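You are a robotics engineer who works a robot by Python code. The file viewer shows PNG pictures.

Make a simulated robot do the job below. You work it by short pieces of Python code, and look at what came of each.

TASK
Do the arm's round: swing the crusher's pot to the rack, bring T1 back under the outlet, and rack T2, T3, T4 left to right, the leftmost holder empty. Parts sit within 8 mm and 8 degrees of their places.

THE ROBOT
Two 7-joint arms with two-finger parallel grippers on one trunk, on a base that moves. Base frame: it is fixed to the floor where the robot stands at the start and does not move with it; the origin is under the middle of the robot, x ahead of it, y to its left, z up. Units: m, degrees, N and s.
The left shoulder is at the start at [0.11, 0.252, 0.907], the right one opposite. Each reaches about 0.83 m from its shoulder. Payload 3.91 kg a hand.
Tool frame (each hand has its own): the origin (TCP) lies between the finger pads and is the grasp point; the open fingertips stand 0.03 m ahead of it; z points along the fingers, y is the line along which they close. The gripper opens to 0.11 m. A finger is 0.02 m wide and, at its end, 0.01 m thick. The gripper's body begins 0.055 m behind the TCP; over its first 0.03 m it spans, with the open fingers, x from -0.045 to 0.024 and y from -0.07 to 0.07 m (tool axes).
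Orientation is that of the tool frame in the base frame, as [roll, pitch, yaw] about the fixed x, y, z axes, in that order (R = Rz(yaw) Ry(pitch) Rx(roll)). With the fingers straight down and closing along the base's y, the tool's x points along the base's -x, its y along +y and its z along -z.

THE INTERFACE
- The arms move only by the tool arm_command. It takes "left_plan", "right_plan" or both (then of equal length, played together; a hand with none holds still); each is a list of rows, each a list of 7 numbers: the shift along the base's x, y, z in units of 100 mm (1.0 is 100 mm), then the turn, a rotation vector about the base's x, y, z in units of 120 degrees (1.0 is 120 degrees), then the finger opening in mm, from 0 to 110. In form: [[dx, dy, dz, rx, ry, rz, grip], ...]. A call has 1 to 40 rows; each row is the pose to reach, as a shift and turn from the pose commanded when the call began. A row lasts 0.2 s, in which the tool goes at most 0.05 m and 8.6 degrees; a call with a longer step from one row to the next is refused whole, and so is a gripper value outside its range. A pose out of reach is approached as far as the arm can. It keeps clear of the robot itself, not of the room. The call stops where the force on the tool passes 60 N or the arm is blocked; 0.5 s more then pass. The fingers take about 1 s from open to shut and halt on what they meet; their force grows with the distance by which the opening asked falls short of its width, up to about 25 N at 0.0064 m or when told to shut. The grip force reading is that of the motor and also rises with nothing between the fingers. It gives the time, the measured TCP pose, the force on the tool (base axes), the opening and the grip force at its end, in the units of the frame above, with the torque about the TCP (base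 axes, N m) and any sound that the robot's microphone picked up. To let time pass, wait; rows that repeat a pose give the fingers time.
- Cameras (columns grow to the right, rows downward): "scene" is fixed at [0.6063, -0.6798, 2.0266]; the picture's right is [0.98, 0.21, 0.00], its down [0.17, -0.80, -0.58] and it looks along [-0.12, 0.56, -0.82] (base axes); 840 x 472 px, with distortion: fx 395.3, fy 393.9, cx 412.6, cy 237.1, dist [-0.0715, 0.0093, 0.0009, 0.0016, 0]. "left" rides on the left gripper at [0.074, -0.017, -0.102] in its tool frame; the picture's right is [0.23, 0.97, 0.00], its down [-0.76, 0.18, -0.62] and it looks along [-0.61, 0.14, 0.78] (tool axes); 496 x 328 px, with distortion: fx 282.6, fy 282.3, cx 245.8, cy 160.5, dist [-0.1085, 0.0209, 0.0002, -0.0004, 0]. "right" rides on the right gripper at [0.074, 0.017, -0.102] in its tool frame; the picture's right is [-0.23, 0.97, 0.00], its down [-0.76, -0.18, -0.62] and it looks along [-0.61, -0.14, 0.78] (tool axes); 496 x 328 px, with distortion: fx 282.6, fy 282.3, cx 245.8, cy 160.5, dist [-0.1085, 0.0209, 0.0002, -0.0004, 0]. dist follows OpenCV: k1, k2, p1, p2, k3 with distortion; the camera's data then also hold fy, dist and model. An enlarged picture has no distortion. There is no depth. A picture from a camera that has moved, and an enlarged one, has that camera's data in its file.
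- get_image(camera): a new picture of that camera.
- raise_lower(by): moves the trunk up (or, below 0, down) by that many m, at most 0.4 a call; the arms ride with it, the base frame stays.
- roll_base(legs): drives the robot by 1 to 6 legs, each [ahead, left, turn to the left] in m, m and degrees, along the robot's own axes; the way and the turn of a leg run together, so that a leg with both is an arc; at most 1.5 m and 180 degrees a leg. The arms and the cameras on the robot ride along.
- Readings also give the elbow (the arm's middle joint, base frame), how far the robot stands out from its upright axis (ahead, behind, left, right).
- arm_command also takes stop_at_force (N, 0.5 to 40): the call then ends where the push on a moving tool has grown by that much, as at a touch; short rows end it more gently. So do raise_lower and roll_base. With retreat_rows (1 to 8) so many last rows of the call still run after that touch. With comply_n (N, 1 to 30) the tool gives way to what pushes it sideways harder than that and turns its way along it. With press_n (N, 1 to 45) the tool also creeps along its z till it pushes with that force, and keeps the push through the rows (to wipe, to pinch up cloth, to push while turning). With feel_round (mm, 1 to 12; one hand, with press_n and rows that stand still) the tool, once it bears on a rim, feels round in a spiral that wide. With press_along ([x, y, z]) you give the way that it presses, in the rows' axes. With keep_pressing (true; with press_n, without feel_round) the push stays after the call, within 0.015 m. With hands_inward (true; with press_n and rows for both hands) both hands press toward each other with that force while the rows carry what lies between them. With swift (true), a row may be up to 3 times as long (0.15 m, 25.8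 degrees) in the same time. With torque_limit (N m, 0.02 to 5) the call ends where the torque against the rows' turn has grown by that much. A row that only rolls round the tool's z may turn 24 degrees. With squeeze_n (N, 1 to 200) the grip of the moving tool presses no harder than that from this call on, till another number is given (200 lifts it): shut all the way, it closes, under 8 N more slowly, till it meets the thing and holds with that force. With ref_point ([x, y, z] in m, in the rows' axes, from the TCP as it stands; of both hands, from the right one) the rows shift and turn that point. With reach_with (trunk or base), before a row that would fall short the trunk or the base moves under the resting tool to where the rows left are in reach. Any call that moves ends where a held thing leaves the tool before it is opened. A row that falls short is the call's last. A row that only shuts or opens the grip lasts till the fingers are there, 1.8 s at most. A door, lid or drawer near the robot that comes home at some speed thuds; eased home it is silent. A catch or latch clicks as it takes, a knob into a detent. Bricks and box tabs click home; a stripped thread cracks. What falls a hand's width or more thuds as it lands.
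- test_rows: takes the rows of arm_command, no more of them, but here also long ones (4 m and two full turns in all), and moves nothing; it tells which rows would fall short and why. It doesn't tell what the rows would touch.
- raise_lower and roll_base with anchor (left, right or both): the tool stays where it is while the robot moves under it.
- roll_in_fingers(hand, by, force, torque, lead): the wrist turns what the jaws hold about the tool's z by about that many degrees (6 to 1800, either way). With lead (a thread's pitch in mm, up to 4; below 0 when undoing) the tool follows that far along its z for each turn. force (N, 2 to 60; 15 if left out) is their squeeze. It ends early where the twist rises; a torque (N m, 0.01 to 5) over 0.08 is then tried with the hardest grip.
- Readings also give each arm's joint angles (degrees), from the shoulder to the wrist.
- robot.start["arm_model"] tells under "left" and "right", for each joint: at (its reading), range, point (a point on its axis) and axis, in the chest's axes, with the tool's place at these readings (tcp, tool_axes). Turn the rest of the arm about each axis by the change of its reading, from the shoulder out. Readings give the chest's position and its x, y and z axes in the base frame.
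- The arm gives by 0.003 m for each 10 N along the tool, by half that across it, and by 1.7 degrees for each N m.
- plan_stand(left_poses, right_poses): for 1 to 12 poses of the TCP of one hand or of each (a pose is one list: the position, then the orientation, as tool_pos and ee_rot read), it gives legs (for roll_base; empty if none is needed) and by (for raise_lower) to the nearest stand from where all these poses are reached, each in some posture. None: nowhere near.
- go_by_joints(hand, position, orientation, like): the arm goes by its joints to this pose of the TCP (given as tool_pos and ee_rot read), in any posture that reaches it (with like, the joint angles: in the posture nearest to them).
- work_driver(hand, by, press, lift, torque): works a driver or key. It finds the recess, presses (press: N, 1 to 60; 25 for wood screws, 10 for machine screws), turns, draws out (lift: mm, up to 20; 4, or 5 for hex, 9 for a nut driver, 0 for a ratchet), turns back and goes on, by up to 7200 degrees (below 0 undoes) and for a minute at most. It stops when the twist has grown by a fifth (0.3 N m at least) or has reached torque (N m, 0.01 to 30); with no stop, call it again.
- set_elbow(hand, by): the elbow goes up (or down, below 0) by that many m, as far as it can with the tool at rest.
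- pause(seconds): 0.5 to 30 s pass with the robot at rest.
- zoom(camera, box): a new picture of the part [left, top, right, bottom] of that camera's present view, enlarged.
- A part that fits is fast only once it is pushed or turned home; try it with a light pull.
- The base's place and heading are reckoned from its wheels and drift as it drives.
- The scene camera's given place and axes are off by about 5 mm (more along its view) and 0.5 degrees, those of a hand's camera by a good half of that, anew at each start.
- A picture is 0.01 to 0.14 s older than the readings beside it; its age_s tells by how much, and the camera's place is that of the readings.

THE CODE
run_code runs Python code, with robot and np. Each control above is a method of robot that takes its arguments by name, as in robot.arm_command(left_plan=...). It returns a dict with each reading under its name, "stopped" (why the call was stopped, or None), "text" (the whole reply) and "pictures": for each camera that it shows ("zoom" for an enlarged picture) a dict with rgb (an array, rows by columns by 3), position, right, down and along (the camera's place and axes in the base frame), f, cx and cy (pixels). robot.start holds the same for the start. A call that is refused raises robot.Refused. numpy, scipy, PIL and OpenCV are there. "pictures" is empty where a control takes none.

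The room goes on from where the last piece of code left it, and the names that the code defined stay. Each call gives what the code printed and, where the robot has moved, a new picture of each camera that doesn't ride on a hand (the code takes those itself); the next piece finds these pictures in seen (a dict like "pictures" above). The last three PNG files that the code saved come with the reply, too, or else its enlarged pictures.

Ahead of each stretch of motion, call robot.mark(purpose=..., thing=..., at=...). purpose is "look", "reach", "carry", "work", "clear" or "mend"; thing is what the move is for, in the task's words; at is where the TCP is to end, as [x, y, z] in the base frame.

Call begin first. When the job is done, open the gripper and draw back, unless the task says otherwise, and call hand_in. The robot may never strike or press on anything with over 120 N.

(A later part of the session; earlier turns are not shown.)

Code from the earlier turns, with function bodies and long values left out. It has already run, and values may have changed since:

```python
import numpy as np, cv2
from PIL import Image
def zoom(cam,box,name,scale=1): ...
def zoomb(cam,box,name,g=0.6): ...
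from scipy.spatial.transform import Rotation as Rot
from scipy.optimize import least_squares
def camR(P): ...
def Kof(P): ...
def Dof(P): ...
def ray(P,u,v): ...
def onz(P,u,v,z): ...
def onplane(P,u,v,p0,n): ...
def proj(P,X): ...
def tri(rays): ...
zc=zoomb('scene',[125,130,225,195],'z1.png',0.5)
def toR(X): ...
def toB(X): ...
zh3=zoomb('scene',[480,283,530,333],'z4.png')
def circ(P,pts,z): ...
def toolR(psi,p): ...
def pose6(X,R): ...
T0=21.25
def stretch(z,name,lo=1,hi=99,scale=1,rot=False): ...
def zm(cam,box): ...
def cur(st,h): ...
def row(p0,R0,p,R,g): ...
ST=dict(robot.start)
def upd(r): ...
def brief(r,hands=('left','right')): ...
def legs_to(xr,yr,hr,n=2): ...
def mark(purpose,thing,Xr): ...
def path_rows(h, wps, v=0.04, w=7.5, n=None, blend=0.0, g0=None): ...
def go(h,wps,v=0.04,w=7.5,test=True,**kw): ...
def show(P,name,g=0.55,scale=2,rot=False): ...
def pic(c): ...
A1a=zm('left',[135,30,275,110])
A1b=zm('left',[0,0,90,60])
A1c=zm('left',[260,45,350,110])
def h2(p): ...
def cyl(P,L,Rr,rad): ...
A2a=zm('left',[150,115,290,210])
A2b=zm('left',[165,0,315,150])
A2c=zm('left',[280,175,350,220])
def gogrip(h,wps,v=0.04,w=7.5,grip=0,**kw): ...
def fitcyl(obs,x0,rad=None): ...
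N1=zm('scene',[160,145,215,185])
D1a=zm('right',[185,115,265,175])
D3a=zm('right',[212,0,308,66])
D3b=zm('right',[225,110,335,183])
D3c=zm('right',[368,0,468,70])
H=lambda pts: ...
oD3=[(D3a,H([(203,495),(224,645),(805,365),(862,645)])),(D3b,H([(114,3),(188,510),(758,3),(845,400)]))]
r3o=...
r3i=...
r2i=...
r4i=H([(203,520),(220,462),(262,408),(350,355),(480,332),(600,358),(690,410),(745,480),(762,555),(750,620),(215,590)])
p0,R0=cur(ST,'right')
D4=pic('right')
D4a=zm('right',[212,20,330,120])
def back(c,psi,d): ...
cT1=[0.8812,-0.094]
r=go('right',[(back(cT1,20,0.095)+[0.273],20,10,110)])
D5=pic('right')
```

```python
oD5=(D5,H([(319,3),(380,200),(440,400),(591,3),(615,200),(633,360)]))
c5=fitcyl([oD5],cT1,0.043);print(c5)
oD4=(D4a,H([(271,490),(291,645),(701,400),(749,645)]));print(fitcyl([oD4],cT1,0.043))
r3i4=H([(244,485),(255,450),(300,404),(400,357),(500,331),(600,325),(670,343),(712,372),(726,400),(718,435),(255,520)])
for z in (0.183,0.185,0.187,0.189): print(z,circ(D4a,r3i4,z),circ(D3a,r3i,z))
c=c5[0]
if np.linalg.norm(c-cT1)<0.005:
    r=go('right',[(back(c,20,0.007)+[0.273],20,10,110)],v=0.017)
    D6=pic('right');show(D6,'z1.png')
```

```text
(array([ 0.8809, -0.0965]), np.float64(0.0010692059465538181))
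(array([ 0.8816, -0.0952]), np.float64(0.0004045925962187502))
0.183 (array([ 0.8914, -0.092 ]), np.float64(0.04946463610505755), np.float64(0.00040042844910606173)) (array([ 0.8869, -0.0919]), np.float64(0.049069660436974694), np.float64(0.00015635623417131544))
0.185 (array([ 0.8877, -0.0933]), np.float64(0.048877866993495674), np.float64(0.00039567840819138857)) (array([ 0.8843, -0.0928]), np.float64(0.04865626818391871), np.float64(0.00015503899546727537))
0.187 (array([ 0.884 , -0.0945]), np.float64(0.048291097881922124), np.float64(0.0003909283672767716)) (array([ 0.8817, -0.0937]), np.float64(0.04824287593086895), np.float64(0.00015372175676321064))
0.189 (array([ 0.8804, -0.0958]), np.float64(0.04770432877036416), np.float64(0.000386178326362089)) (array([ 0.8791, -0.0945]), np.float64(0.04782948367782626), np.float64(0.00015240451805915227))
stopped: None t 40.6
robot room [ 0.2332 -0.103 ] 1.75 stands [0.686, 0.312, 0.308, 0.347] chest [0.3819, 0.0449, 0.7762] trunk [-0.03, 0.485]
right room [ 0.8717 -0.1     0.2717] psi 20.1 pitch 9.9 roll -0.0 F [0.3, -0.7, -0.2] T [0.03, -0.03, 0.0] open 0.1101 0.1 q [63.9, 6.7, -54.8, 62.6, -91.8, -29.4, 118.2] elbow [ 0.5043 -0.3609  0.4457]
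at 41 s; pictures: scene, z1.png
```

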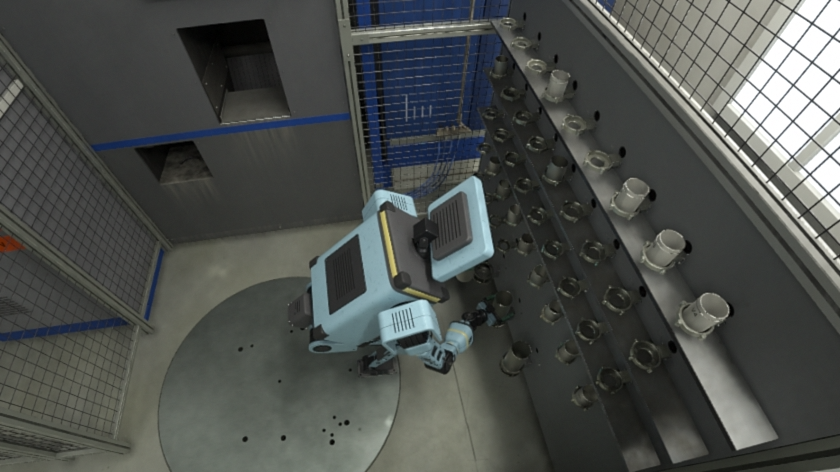

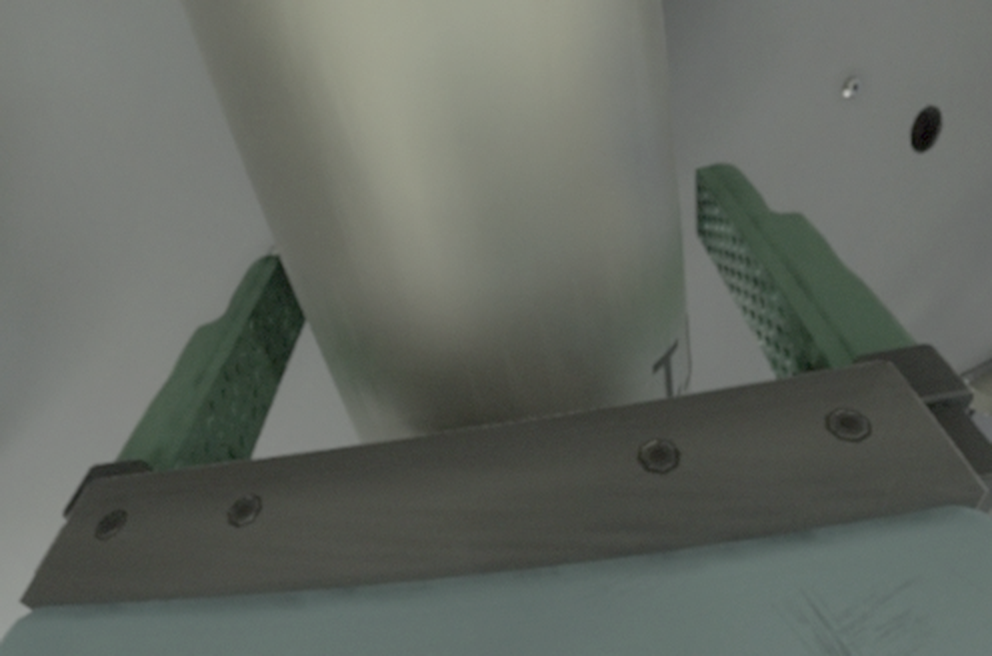

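```python
oD6=(D6,H([(183,3),(258,200),(357,435),(661,3),(680,200),(691,380)]))
c6=fitcyl([oD6],cT1,0.043);print(c6)
def inhand(h,c):
    p,R=cur(ST,h);p=toR(p);y=toR(R.as_matrix()[:,1])[:2];y/=np.linalg.norm(y);f=np.array([y[1],-y[0]]);d=np.array(c)-p[:2]
    return float(d@f),float(d@y)
f,s=inhand('right',c6[0]);print(f,s)
d=toB([np.cos(np.radians(20)),np.sin(np.radians(20)),0])*np.clip(f-0.007,0,0.004)*10
r=upd(robot.arm_command(right_plan=[[d[0],d[1],0,0,0,0,110],[d[0],d[1],0,0,0,0,0]]));brief(r,('right',))
D7=pic('right');show(D7,'z1.png')
C3=zm('scene',[470,280,530,335]);show(C3,'z2.png',0.55,1)
```

```text
(array([ 0.8779, -0.0946]), np.float64(0.0004683845171416165))
0.007658950271290306 0.003015563033819828
stopped: None t 41.8
robot room [ 0.2332 -0.103 ] 1.75 stands [0.683, 0.312, 0.308, 0.346] chest [0.3818, 0.0449, 0.7762] trunk [-0.03, 0.485]
right room [ 0.8721 -0.0977  0.2714] psi 20.0 pitch 9.8 roll 0.1 F [-1.2, 2.2, 0.1] T [0.07, 0.02, -0.03] open 0.0836 25.4 q [64.0, 6.6, -55.0, 62.3, -92.0, -29.4, 118.6] elbow [ 0.5057 -0.3578  0.4449]
at 42 s; pictures: scene, z1.png, z2.png
```

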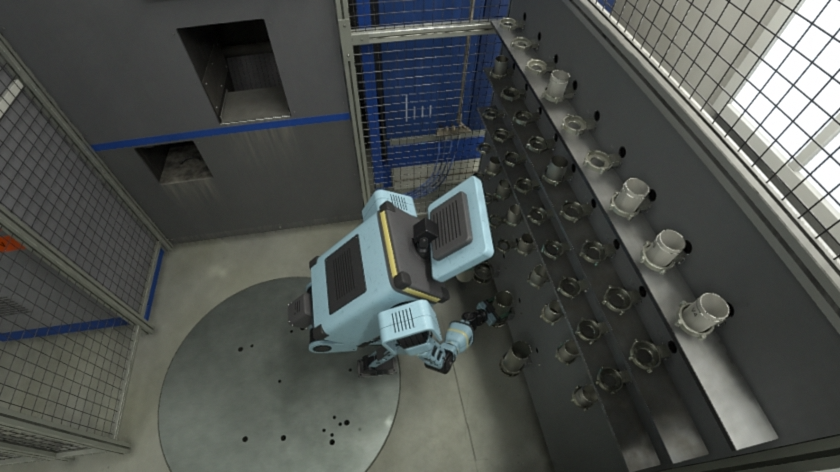

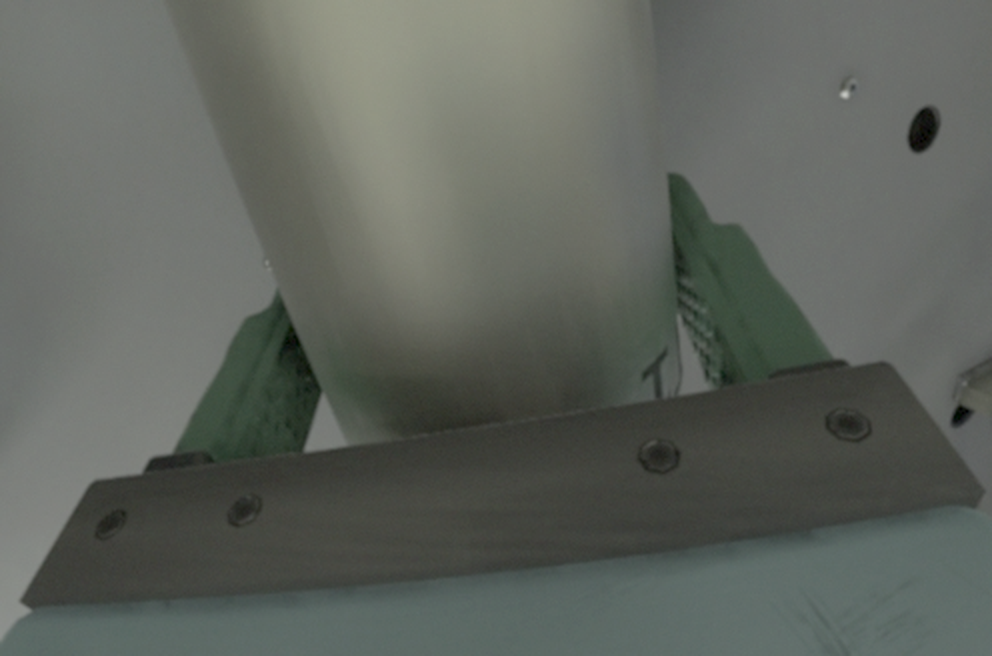

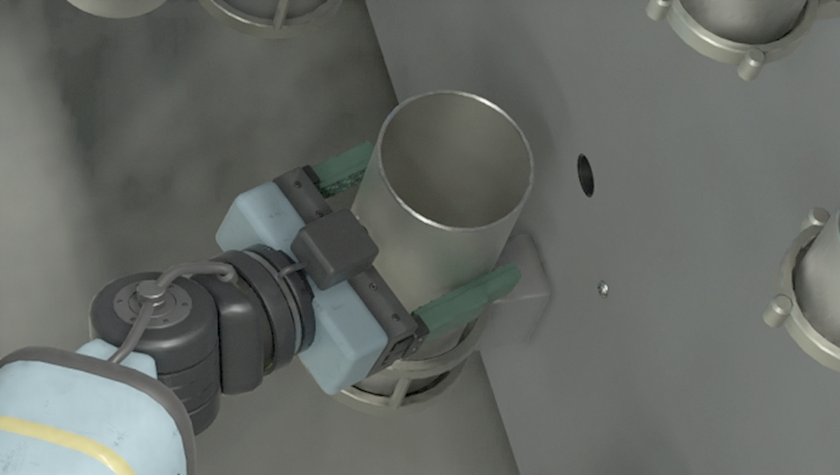

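```python
oD7=(D7,H([(165,3),(242,200),(346,438),(649,3),(670,200),(682,380)]))
c7=fitcyl([oD7],cT1,0.043);print(c7,inhand('right',c7[0]));ZG_R=0.2714
print('scene rim at grip',circ(C3,[(377,152),(445,91),(534,168),(465,229),(400,105),(503,110),(405,205)],0.355),'before',circ(zh3,[(326,135),(400,69),(497,152),(420,220),(350,85),(465,92),(360,195)],0.355))
def both(Lr,Rr,dl=0,dr=0,gl=0,gr=0):
    Lr=[[0,0,0,0,0,0,float(gl)]]*dl+Lr;Rr=[[0,0,0,0,0,0,float(gr)]]*dr+Rr;n=max(len(Lr),len(Rr))
    return Lr+[Lr[-1]]*(n-len(Lr)),Rr+[Rr[-1]]*(n-len(Rr))
Rr=path_rows('right',[([0.8735,-0.0975,0.358],20,10,0),([0.82,-0.135,0.385],17,10,0),([0.735,-0.285,0.42],5,10,0)],v=[0.02,0.03,0.038])
Lr=path_rows('left',[([0.79,-0.02,0.38],-14,10,0),(back([0.880,-0.0945],-20,0.007)+[0.35],-20,10,0)],v=[0.035,0.028])
print(len(Rr),len(Lr))
Lr,Rr=both(Lr,Rr,dl=8)
t=robot.test_rows(left_plan=Lr,right_plan=Rr)['text'];print(t)
if 'every row' in t:
    mark('carry',"the crusher's pot (T3), with T1 lifted out of its way",back([0.880,-0.0945],-20,0.007)+[0.272])
    r=upd(robot.arm_command(left_plan=Lr,right_plan=Rr));brief(r)
    C4=zm('scene',[470,275,530,335]);show(C4,'z2.png',0.55,1)
    l=pic('left');rr=pic('right');show(l,'z1.png');show(rr,'z3.png')
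```

```text
(array([ 0.8779, -0.0974]), np.float64(0.00044225270184826415)) (0.0056196148807115456, -0.001699323681598198)
scene rim at grip (array([ 0.8778, -0.1061]), np.float64(0.0423016959158156), np.float64(0.00042523303005062476)) before (array([ 0.8783, -0.1041]), np.float64(0.041893762817961415), np.float64(0.0004959556274036572))
13 10
every row is in reach
stopped: None t 47.2
robot room [ 0.2332 -0.103 ] 1.75 stands [0.688, 0.312, 0.312, 0.511] chest [0.3822, 0.0447, 0.7767] trunk [-0.03, 0.485]
left room [ 0.8742 -0.0887  0.351 ] psi -20.3 pitch 10.2 roll 0.1 F [-0.1, 0.2, -8.3] T [0.03, 0.1, -0.01] open 0.0847 25.1 q [51.1, -5.1, -27.8, 80.8, -46.4, -8.9, 44.2] elbow [0.4256 0.1133 0.433 ]
right room [ 0.7373 -0.2853  0.4201] psi 4.8 pitch 10.2 roll 0.2 F [-0.7, 0.4, -8.7] T [0.0, 0.03, 0.01] open 0.0836 25.5 q [32.0, 36.2, -38.2, 125.2, -60.3, -46.2, 81.3] elbow [ 0.3475 -0.531   0.4865]
at 47 s; pictures: scene, z2.png, z1.png, z3.png
```

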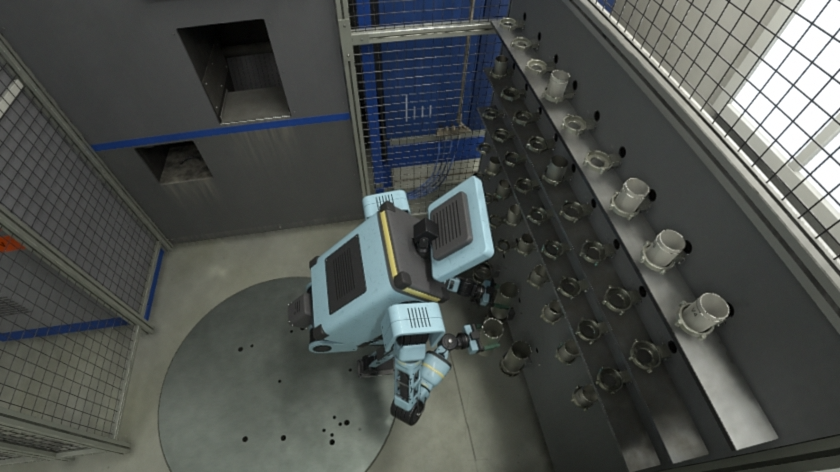

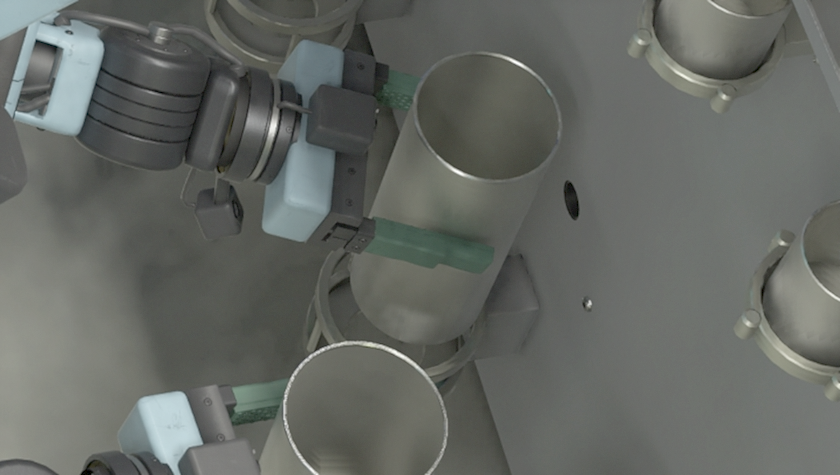

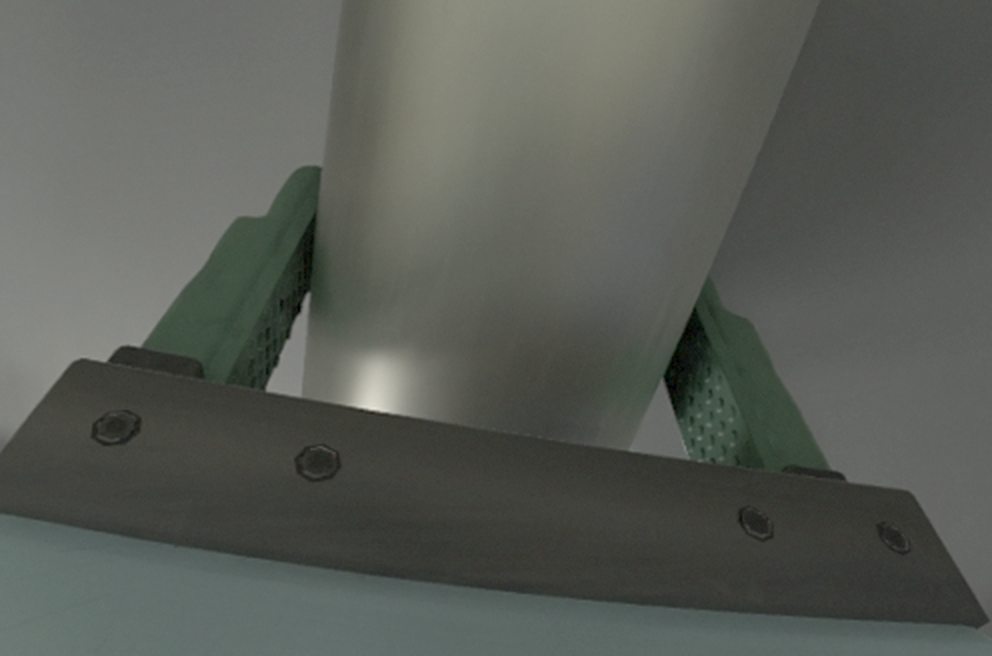

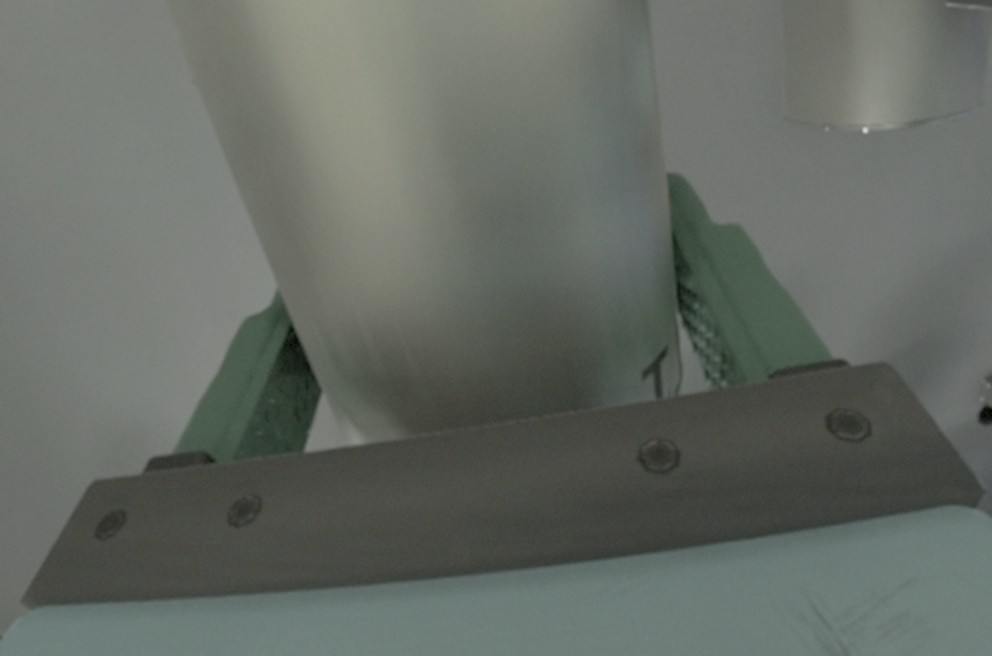

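```python
print('rim',circ(C4,[(414,107),(478,52),(562,123),(495,181),(435,66),(535,71),(440,158)],0.434))
print('base',circ(C4,[(350,285),(357,310),(378,333),(420,344),(452,338),(470,325)],0.205))
print('ring',circ(zh3,[(247,280),(258,240),(280,215),(260,325),(300,360),(360,378),(415,362),(445,330)],0.187))
def overlay(P,circles,name,g=0.55,scale=1):
    im=cv2.resize((255*(P['rgb']/255.)**g).astype(np.uint8),None,fx=scale,fy=scale,interpolation=cv2.INTER_CUBIC)
    for (x,y,z,rad,col) in circles:
        a=np.linspace(0,2*np.pi,48,endpoint=False);X=toB(np.c_[x+rad*np.cos(a),y+rad*np.sin(a),np.full(48,z)])
        for u in (proj(P,X)+.5)*scale-.5: cv2.circle(im,(int(round(u[0])),int(round(u[1]))),1,col,-1)
    Image.fromarray(im).save(name)
C4b=zm('scene',[478,296,522,330])
overlay(C4b,[(0.8783,-0.1041,0.187,0.048,(255,0,0)),(0.8783,-0.1041,0.187,0.054,(255,0,0)),(0.8783,-0.1041,0.205,0.0425,(0,255,0))],'z1.png',scale=1.5)
```

```text
rim (array([ 0.8851, -0.1018]), np.float64(0.04220634387495548), np.float64(0.0003992759092434285))
base (array([ 0.8825, -0.1031]), np.float64(0.041587172404206924), np.float64(0.00078886363998007))
ring (array([ 0.8758, -0.1051]), np.float64(0.05336374479844024), np.float64(0.0009630397914533677))
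at 47 s; pictures: z1.png
```

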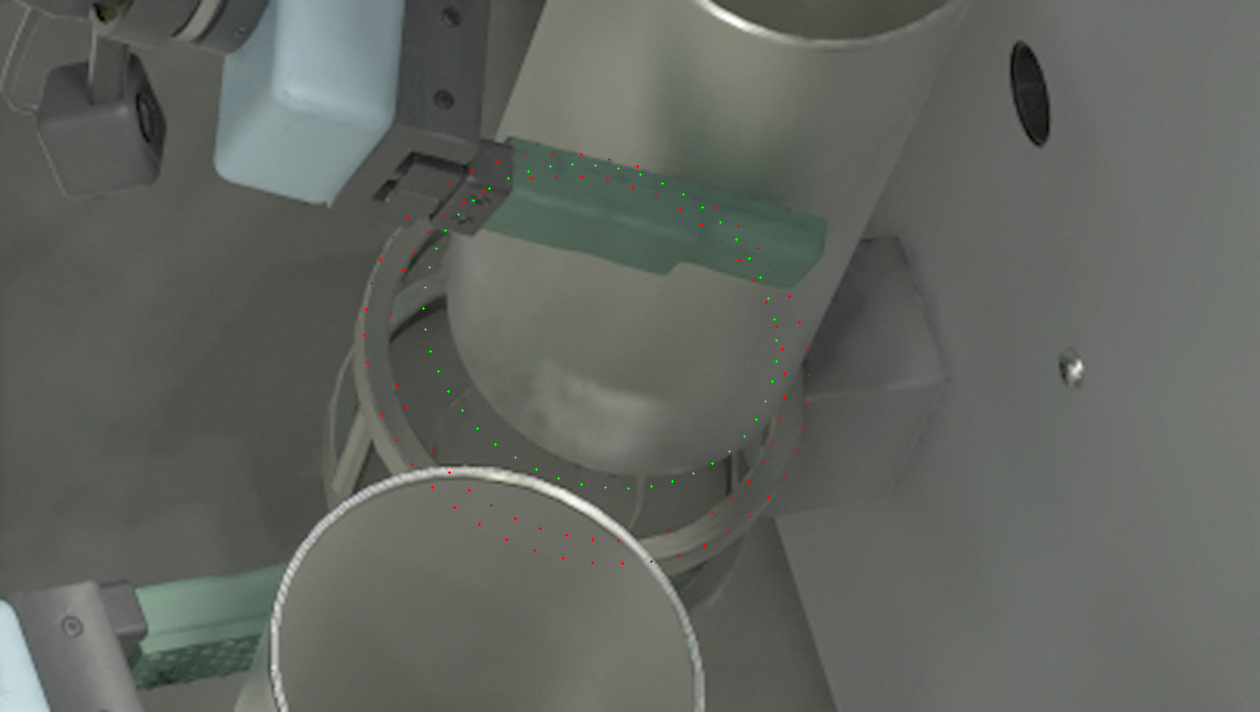

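```python
mark('carry',"the crusher's pot (T3)",[0.869,-0.0912,0.272])
r=go('left',[([0.8692,-0.0912,0.344],-20.3,10,0),([0.8692,-0.0912,0.266],-20.3,10,0)],v=[0.005,0.005],stop_at_force=6)
C5=zm('scene',[470,280,530,335]);show(C5,'z2.png',0.55,1)
```

```text
stopped: stopped in row 19 (left hand): the force on the tool changed by as much as was asked; the commanded pose now lies on the row's line, as far along as the tool got t 52.1
robot room [ 0.2332 -0.103 ] 1.75 stands [0.682, 0.312, 0.321, 0.511] chest [0.3822, 0.0447, 0.7765] trunk [-0.03, 0.484]
left room [ 0.8681 -0.0932  0.2731] psi -20.4 pitch 9.8 roll 0.1 F [-1.0, 0.1, -6.1] T [-0.03, 0.08, -0.05] open 0.0847 24.8 q [61.3, 1.8, -47.5, 60.7, -104.4, -22.2, 121.8] elbow [0.4765 0.1475 0.4436]
at 52 s; pictures: scene, z2.png
```

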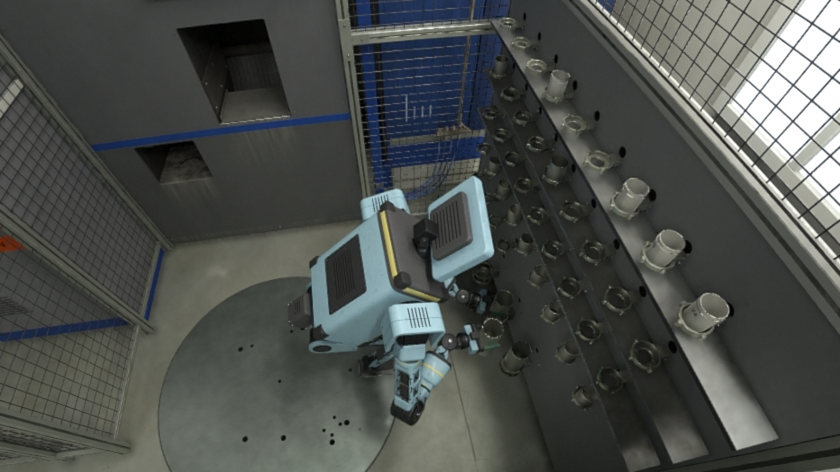

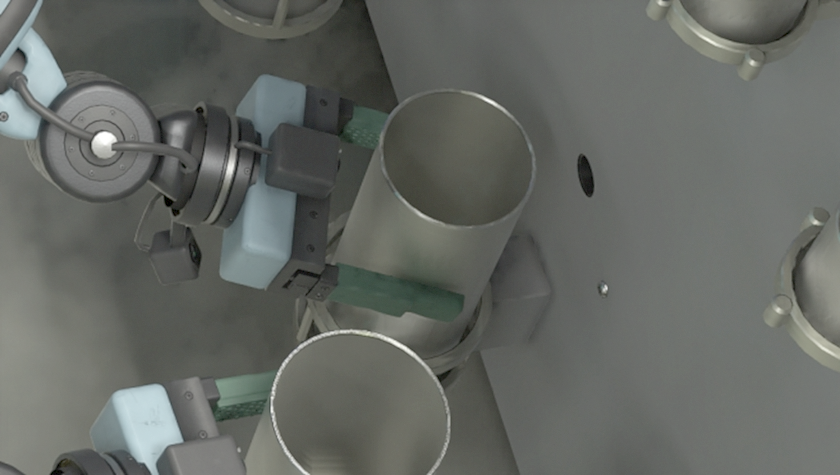

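```python
def rb(x,y,z):
    b=ST['robot x, y, heading'];a=np.radians(b[2]);return list(toR([b[0]+x*np.cos(a)-y*np.sin(a),b[1]+x*np.sin(a)+y*np.cos(a),z]))
def hd(): return ST['robot x, y, heading'][2]-T0
p=toR(ST['left_tool_pos'])
wp=[(back(p,-20.3,0.085)+[0.278],-20.3,10,110),([0.755,0.0,0.40],-22,18,110),(rb(0.53,0.22,0.63),hd()-28,38,110)]
rows=[[0,0,-0.005,0,0,0,110]]+path_rows('left',wp,v=[0.025,0.04,0.042])
rows=[[0,0,0,0,0,0,110]]+rows[1:]
t=robot.test_rows(left_plan=rows)['text'];print(t)
if 'every row' in t:
    mark('clear',"the crusher's pot (T3)",wp[-1][0])
    r=upd(robot.arm_command(left_plan=rows));brief(r)
    C6=zm('scene',[470,280,530,335]);show(C6,'z2.png',0.55,1)
```

```text
left hand would fall short: row 14, 15, 16 (row 14: joint 4 at its end (1 is at the shoulder); short by 0.035 m and 3.0 degrees; the last pose is in reach with the trunk moved by 0.05 m; with reach_with the robot looks for a place from which the rows are in reach)
at 52 s; pictures: scene
```

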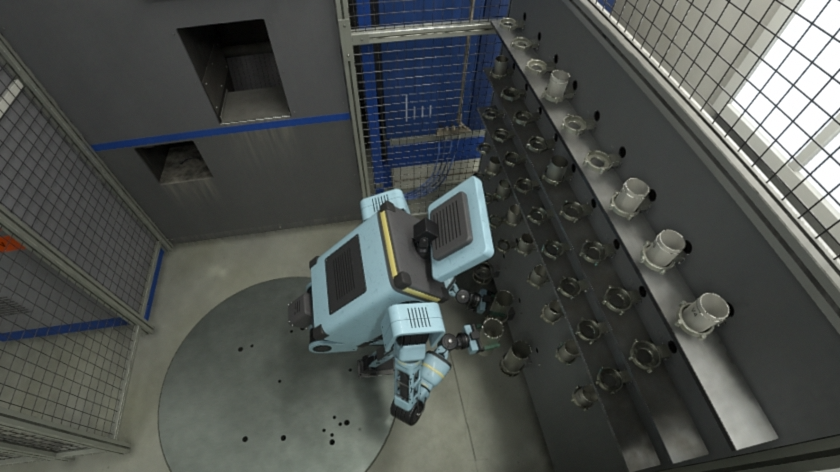

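```python
wp=[(back(p,-20.3,0.085)+[0.278],-20.3,10,110),([0.76,0.0,0.40],-22,13,110),(rb(0.535,0.20,0.58),hd()-27,17,110)]
rows=[[0,0,0,0,0,0,110]]+path_rows('left',wp,v=[0.025,0.04,0.042])
t=robot.test_rows(left_plan=rows)['text'];print(t)
if 'every row' in t:
    mark('clear',"the crusher's pot (T3)",wp[-1][0])
    r=upd(robot.arm_command(left_plan=rows));brief(r)
    C6=zm('scene',[470,280,530,335]);show(C6,'z2.png',0.55,1)
```

```text
every row is in reach
stopped: None t 56.6
robot room [ 0.2332 -0.103 ] 1.75 stands [0.588, 0.312, 0.612, 0.511] chest [0.3819, 0.0446, 0.7767] trunk [-0.03, 0.484]
left room [0.7602 0.1103 0.5695] psi -24.8 pitch 16.7 roll -0.1 F [-0.2, -0.1, -0.8] T [0.07, 0.04, -0.01] open 0.1093 0.1 q [59.0, 62.8, -38.4, 143.7, -1.4, -43.6, 59.1] elbow [0.4256 0.4462 0.6021]
right room [ 0.7371 -0.2853  0.4204] psi 4.7 pitch 10.2 roll 0.2 F [-0.3, 0.4, -8.8] T [0.0, -0.01, 0.03] open 0.0836 25.3 q [32.0, 36.2, -38.2, 125.2, -60.2, -46.2, 81.3] elbow [ 0.3475 -0.531   0.4865]
at 57 s; pictures: scene, z2.png
```

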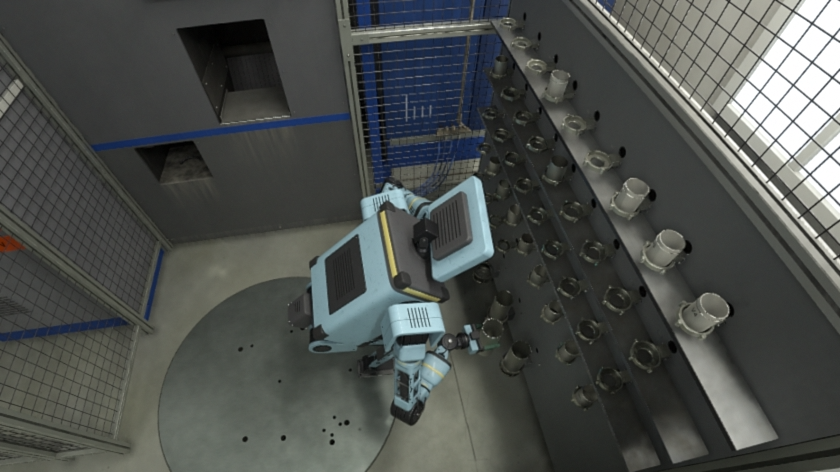

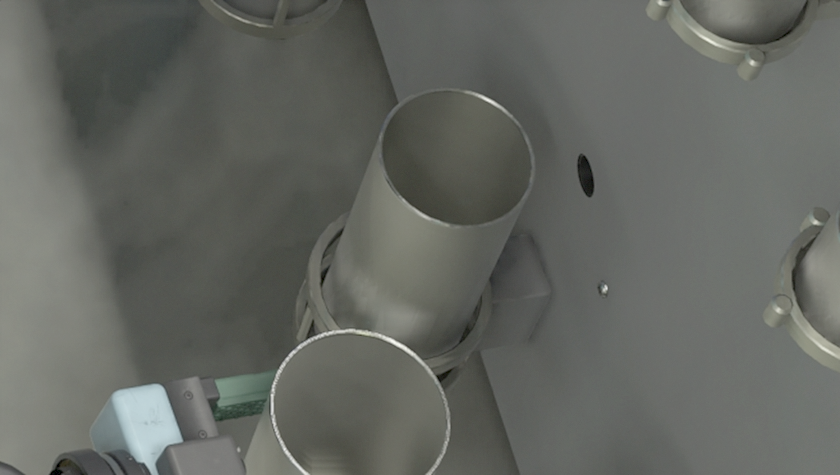

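```python
r=upd(robot.set_elbow(hand='left',by=-0.15));brief(r)
```

```text
stopped: None t 58.4
robot room [ 0.2332 -0.103 ] 1.75 stands [0.588, 0.312, 0.452, 0.511] chest [0.3819, 0.0446, 0.7766] trunk [-0.03, 0.484]
left room [0.7603 0.1084 0.5698] psi -24.9 pitch 16.7 roll -0.1 F [0.0, 0.1, 0.3] T [-0.01, -0.01, 0.02] open 0.1093 0.1 q [38.7, 24.0, -4.8, 143.7, 27.7, -54.8, 1.5] elbow [0.3533 0.288  0.4551]
right room [ 0.7372 -0.2852  0.4204] psi 4.8 pitch 10.2 roll 0.2 F [0.2, -0.5, -8.4] T [-0.02, 0.04, 0.0] open 0.0836 24.9 q [32.0, 36.2, -38.2, 125.2, -60.2, -46.2, 81.2] elbow [ 0.3475 -0.531   0.4865]
at 58 s; pictures: scene
```

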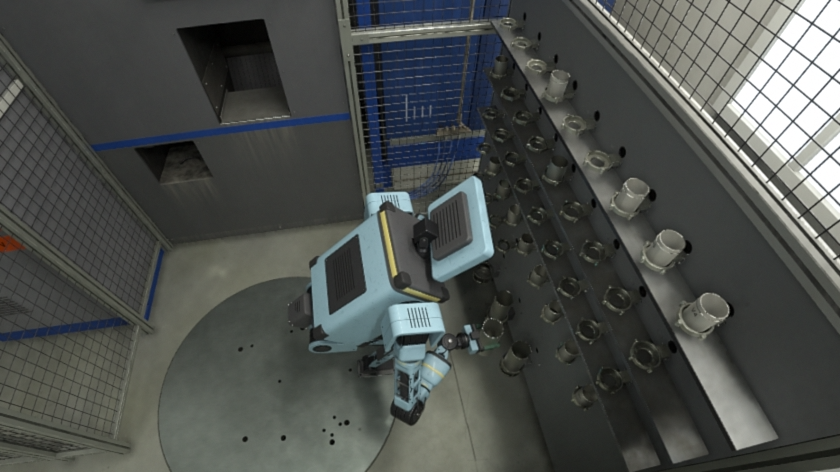

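```python
rows=path_rows('right',[(rb(0.60,-0.06,0.64),hd()+5,10,0),(rb(0.637,0.083,0.688),hd()+5,10,0),(rb(0.84,0.048,0.688),hd()+5,10,0),(rb(0.86,0.048,0.67),hd()+5,10,0)])
t=robot.test_rows(right_plan=rows)['text'];print(t)
if 'every row' in t:
    mark('carry','T1',[-0.602,0.885,0.674])
    L=legs_to(-0.41,0.07,100,2);print(L)
    r=upd(robot.roll_base(legs=L));brief(r)
    E1=pic('left');show(E1,'z1.png',0.45)
```

```text
every row is in reach
[[-0.25775887409715414, 0.2269987952865104, 49.12500000000001], [0.0029624314518548423, 0.3434520552235095, 49.12500000000001]]
stopped: None t 64.1
robot room [-0.3881  0.0841] 98.35 stands [0.588, 0.312, 0.453, 0.511] chest [-0.4664, 0.0562, 0.7766] trunk [-0.03, 0.484]
left room [-0.6641  0.5806  0.5689] psi 71.9 pitch 16.7 roll -0.2 F [0.3, 0.7, -0.2] T [0.02, 0.0, -0.02] open 0.1093 0.1 q [38.7, 24.0, -4.8, 143.7, 27.6, -54.8, 1.7] elbow [-0.7948  0.1617  0.4583]
right room [-0.2698  0.6047  0.4202] psi 101.4 pitch 10.2 roll 0.2 F [-0.4, -0.2, -7.4] T [0.02, 0.0, -0.03] open 0.0836 24.8 q [32.0, 36.2, -38.2, 125.2, -60.2, -46.2, 81.2] elbow [0.0217 0.2472 0.4869]
at 64 s; pictures: scene, z1.png
```

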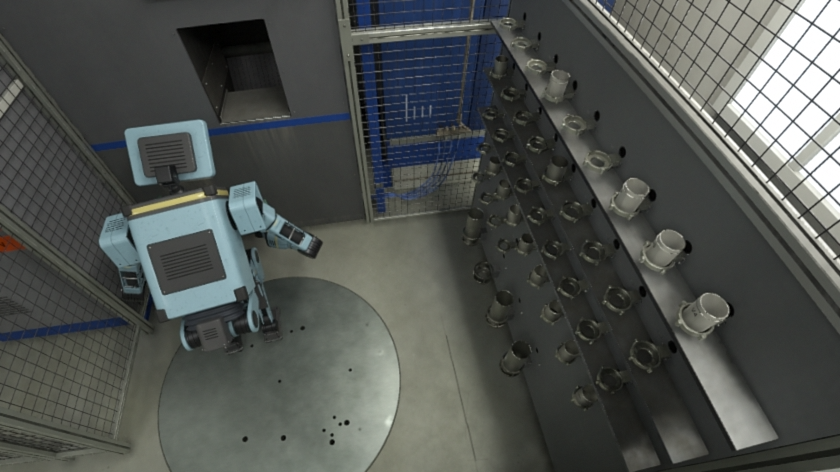

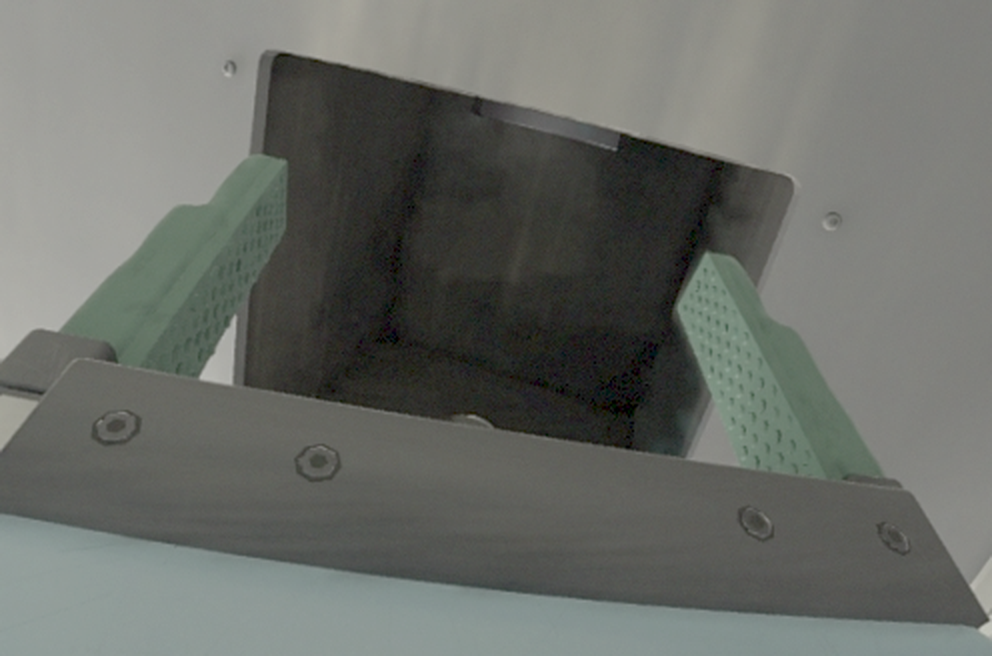

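```python
E1a=zm('left',[100,15,160,55]);E1b=zm('left',[375,80,435,120]);E1c=zm('left',[228,35,318,95]);E1d=zm('left',[210,190,270,230])
E1e=zm('left',[180,30,260,180]);E1f=zm('left',[300,70,380,220])
def mosaic(Ps,name,g=0.45,cols=2,scale=1):
    ims=[(255*(p['rgb']/255.)**g).astype(np.uint8) for p in Ps];h=max(i.shape[0] for i in ims);w=max(i.shape[1] for i in ims)
    rows=(len(ims)+cols-1)//cols;M=np.zeros((rows*h,cols*w,3),np.uint8)
    for k,i in enumerate(ims): M[(k//cols)*h:(k//cols)*h+i.shape[0],(k%cols)*w:(k%cols)*w+i.shape[1]]=i
    im=Image.fromarray(M);im=im.resize((int(im.width*scale),int(im.height*scale)),Image.LANCZOS);im.save(name);print(h,w)
mosaic([E1a,E1b,E1c,E1d],'z1.png')
overlay(N1,[(-0.6382,0.8773,0.523,0.0549,(255,0,0)),(-0.6382,0.8773,0.535,0.0549,(0,255,0)),(-0.6382,0.8773,0.535,0.0615,(0,255,255))],'z2.png',0.45,2)
```

```text
324 496
at 64 s; pictures: z1.png, z2.png
```

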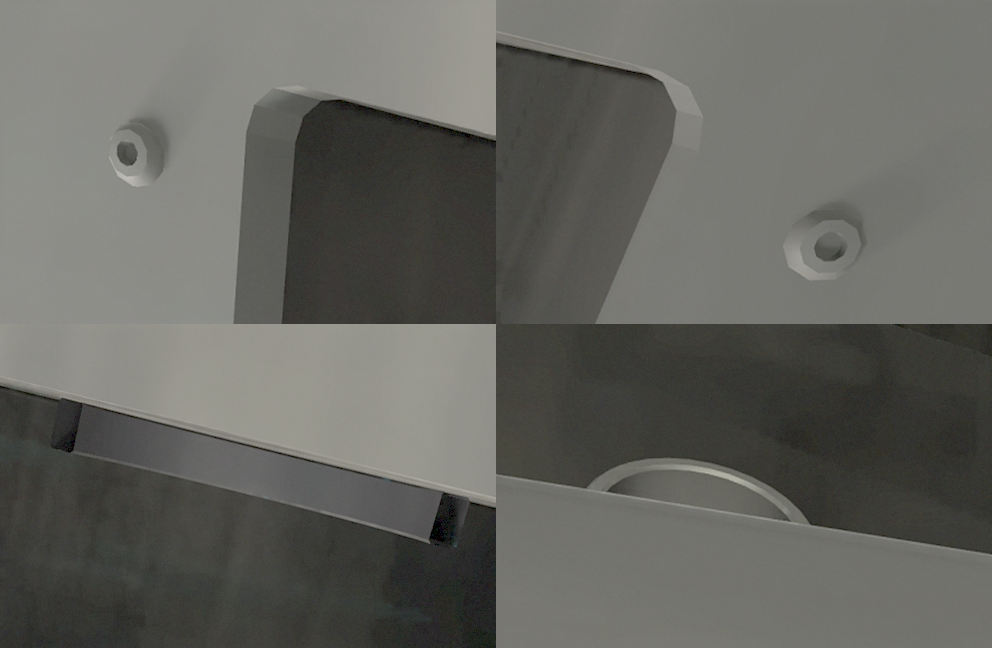

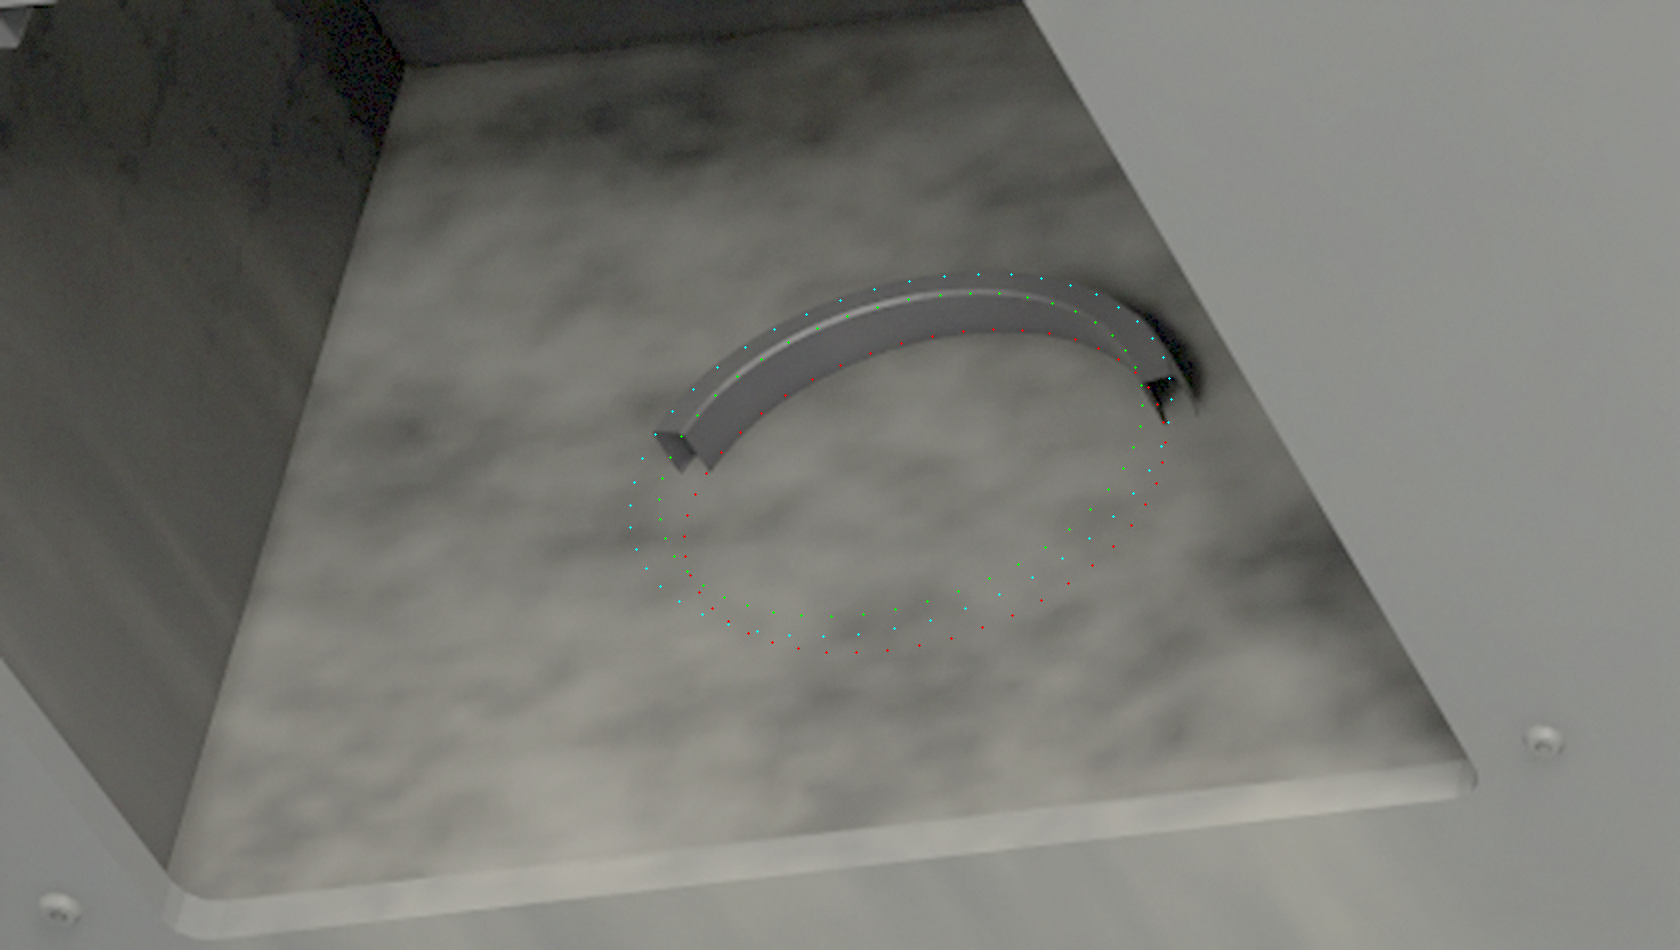

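```python
# niche frame: origin wall face, middle, floor
def NT(t,X):
    X=np.atleast_2d(X);return toB(Rot.from_euler('z',t[3]).apply(X)+t[:3])
def tweak(P,w):
    Q=dict(P);R=camR(P)@Rot.from_rotvec(w).as_matrix();Q['right'],Q['down'],Q['along']=R.T;return Q
def pres(P,X,uv):
    o,d=ray(P,*uv);v=X-o;e=v-d*(v@d);return [e@P['right'],e@P['down']]
def cres(P,t,c,rad,uvs):
    a=np.linspace(0,2*np.pi,720);X=NT(t,np.c_[c[0]+rad*np.cos(a),c[1]+rad*np.sin(a),np.full(720,c[2])]);out=[]
    U=proj(P,X);dist=np.linalg.norm(X.mean(0)-P['position'])
    for uv in uvs:
        k=min(np.argmin(((U-uv)**2).sum(1)),718);tt=U[k+1]-U[k];tt/=np.linalg.norm(tt);e=np.array(uv)-U[k]
        out.append((e[0]*tt[1]-e[1]*tt[0])/P['f']*dist)
    return out
def model(x,full=False):
    s,h1,hh,D,R,a,hr,Do,Ro,ho,px,py=x[:12];tS=x[12:16];t1=x[16:20];t2=x[20:24];wS=x[24:27];wL=x[27:30];wL2=x[30:33];wL3=x[33:36]
    sr=[s,-.003,h1];sl=[-s,-.003,h1];tl=[-s,-.003,hh];tr=[s,-.003,hh];er=[R*np.cos(a),D+R*np.sin(a)];el=[-er[0],er[1]]
    e=[];S=lambda P:tweak(P,wS);L1=lambda P:tweak(P,wL);L2=lambda P:tweak(P,wL+wL2);L3=lambda P:tweak(P,wL+wL3)
    for Pp,t,X,uv in ((S(N1),tS,sr,h2((1543,746))),(S(N1),tS,sl,h2((58,914))),(S(zc),tS,tl,(95,157)),(S(zc),tS,tr,(596,104)),(S(N1),tS,er+[0],h2((1166,423))),(S(N1),tS,el+[0],h2((710,470))),(S(N1),tS,er+[hr],h2((1144,382))),(S(N1),tS,el+[hr],h2((682,434))),
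        (L1(A1b),t1,sr,h2((264,152))),(L1(A1c),t1,sl,h2((731,365))),(L1(A1a),t1,er+[0],h2((164,262))),(L1(A1a),t1,er+[hr],h2((152,321))),(L2(A2c),t1,tl,h2((692,380))),
        (L3(E1a),t2,sr,(126,153)),(L3(E1b),t2,sl,(830-496,246)),(L3(E1c),t2,er+[hr],(73,451-324)),(L3(E1c),t2,el+[hr],(431,543-324))):
        e+=pres(Pp,NT(t,X)[0],uv)
    e+=cres(S(N1),tS,[0,D,0],R,H([(745,430),(790,394),(860,358),(930,339),(1000,333),(1060,338),(1110,355)]))
    e+=cres(L1(A1a),t1,[0,D,0],R,H([(220,296),(290,326),(350,346),(402,359)]))
    e+=cres(L2(A2a),t1,[0,Do,ho],Ro,H([(122,145),(150,112),(220,99),(280,106),(150,182),(210,208),(285,219),(355,208),(384,180)]))
    e+=cres(L3(E1d),t2,[0,Do,ho],Ro,[(u-496,v-324) for u,v in [(590,485),(620,466),(675,458),(735,468),(780,491),(808,520)]])
    c=toR(NT(t1,[px,py,0])[0])
    for Pp,pts in ((L1(A1a),H([(424,275),(353,645),(846,375),(797,645)])),(L2(A2b),H([(360,2),(286,530),(734,2),(573,585)]))):
        for uv in pts:
            o,d=ray(Pp,*uv);o=toR(o)[:2];d=toR(d)[:2];d/=np.linalg.norm(d);e.append(abs((c[0]-o[0])*d[1]-(c[1]-o[1])*d[0])-0.0428)
    e+=cres(S(zc),tS,[px,py,0.001],0.0425,[(418,325),(435,336),(458,339),(485,333),(510,320),(527,300)])
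    e=list(np.array(e)/0.0004)
    e+=list(wS/0.009)+list(wL/0.005)+list(wL2/0.002)+list(wL3/0.003)+[(tS[2]-0.525)/0.01,(t1[2]-t2[2])/0.002,tS[3]/0.005]
    return np.array(e)
x0=np.r_[0.1645,0.015,0.248,0.127,0.055,0.35,0.012,0.127,0.027,0.268,-0.049,0.092,-0.638,0.7504,0.523,0,-0.608,0.762,0.526,0,-0.608,0.762,0.526,0,np.zeros(12)]
s=least_squares(model,x0,diff_step=None,x_scale=0.001);x=s.x
print(x[:12]);print('scene',x[12:16],'visit1',x[16:20],'visit2',x[20:24],np.degrees(x[24:]));print(np.sqrt(np.mean(s.fun**2)),np.abs(s.fun).max())
print('ring v1',toR(NT(x[16:20],[0,x[3],0])),'ring v2',toR(NT(x[20:24],[0,x[3],0])),'outlet v2',toR(NT(x[20:24],[0,x[7],x[9]])))
XN=x.copy()
```

```text
[ 0.1633  0.0149  0.2458  0.1245  0.0548  0.2808  0.013   0.1239  0.0262
  0.2639 -0.0482  0.0919]
scene [-0.6199  0.7532  0.531   0.001 ] visit1 [-0.6091  0.7608  0.5262 -0.0148] visit2 [-0.6208  0.7514  0.5261  0.0036] [ 0.265   0.3231 -0.0037  0.2039  0.0394 -0.2114  0.1067 -0.0277  0.0288
 -0.0324 -0.001  -0.0177]
0.6333364737411474 1.6350881415452128
ring v1 [[-0.6072  0.8853  0.5262]] ring v2 [[-0.6213  0.8759  0.5261]] outlet v2 [[-0.6213  0.8753  0.79  ]]
at 64 s; pictures: none, as the robot has not moved
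```

```python
tgt=back([-0.620,0.876],104,0.007)
mark('carry','T1',tgt+[0.674])
r=go('right',[([-0.44,0.645,0.635],103,10,0),([-0.53,0.662,0.686],104,10,0),([-0.566,0.685,0.688],104,10,0),([-0.60,0.78,0.688],104,10,0),(tgt+[0.686],104,10,0)],v=[0.04,0.035,0.025,0.025,0.02])
E2=pic('left');show(E2,'z1.png',0.45);E2r=pic('right');show(E2r,'z2.png',0.45)
```

```text
stopped: None t 69.0
robot room [-0.3879  0.0842] 98.35 stands [0.844, 0.312, 0.452, 0.32] chest [-0.4663, 0.0565, 0.7768] trunk [-0.03, 0.484]
right room [-0.617   0.8685  0.6827] psi 104.2 pitch 9.9 roll 0.0 F [-0.4, 0.0, -7.8] T [-0.03, 0.0, 0.03] open 0.0838 25.4 q [107.1, -16.4, -45.7, 61.4, -26.0, -56.8, 54.3] elbow [-0.3182  0.5338  0.623 ]
at 69 s; pictures: scene, z1.png, z2.png
```

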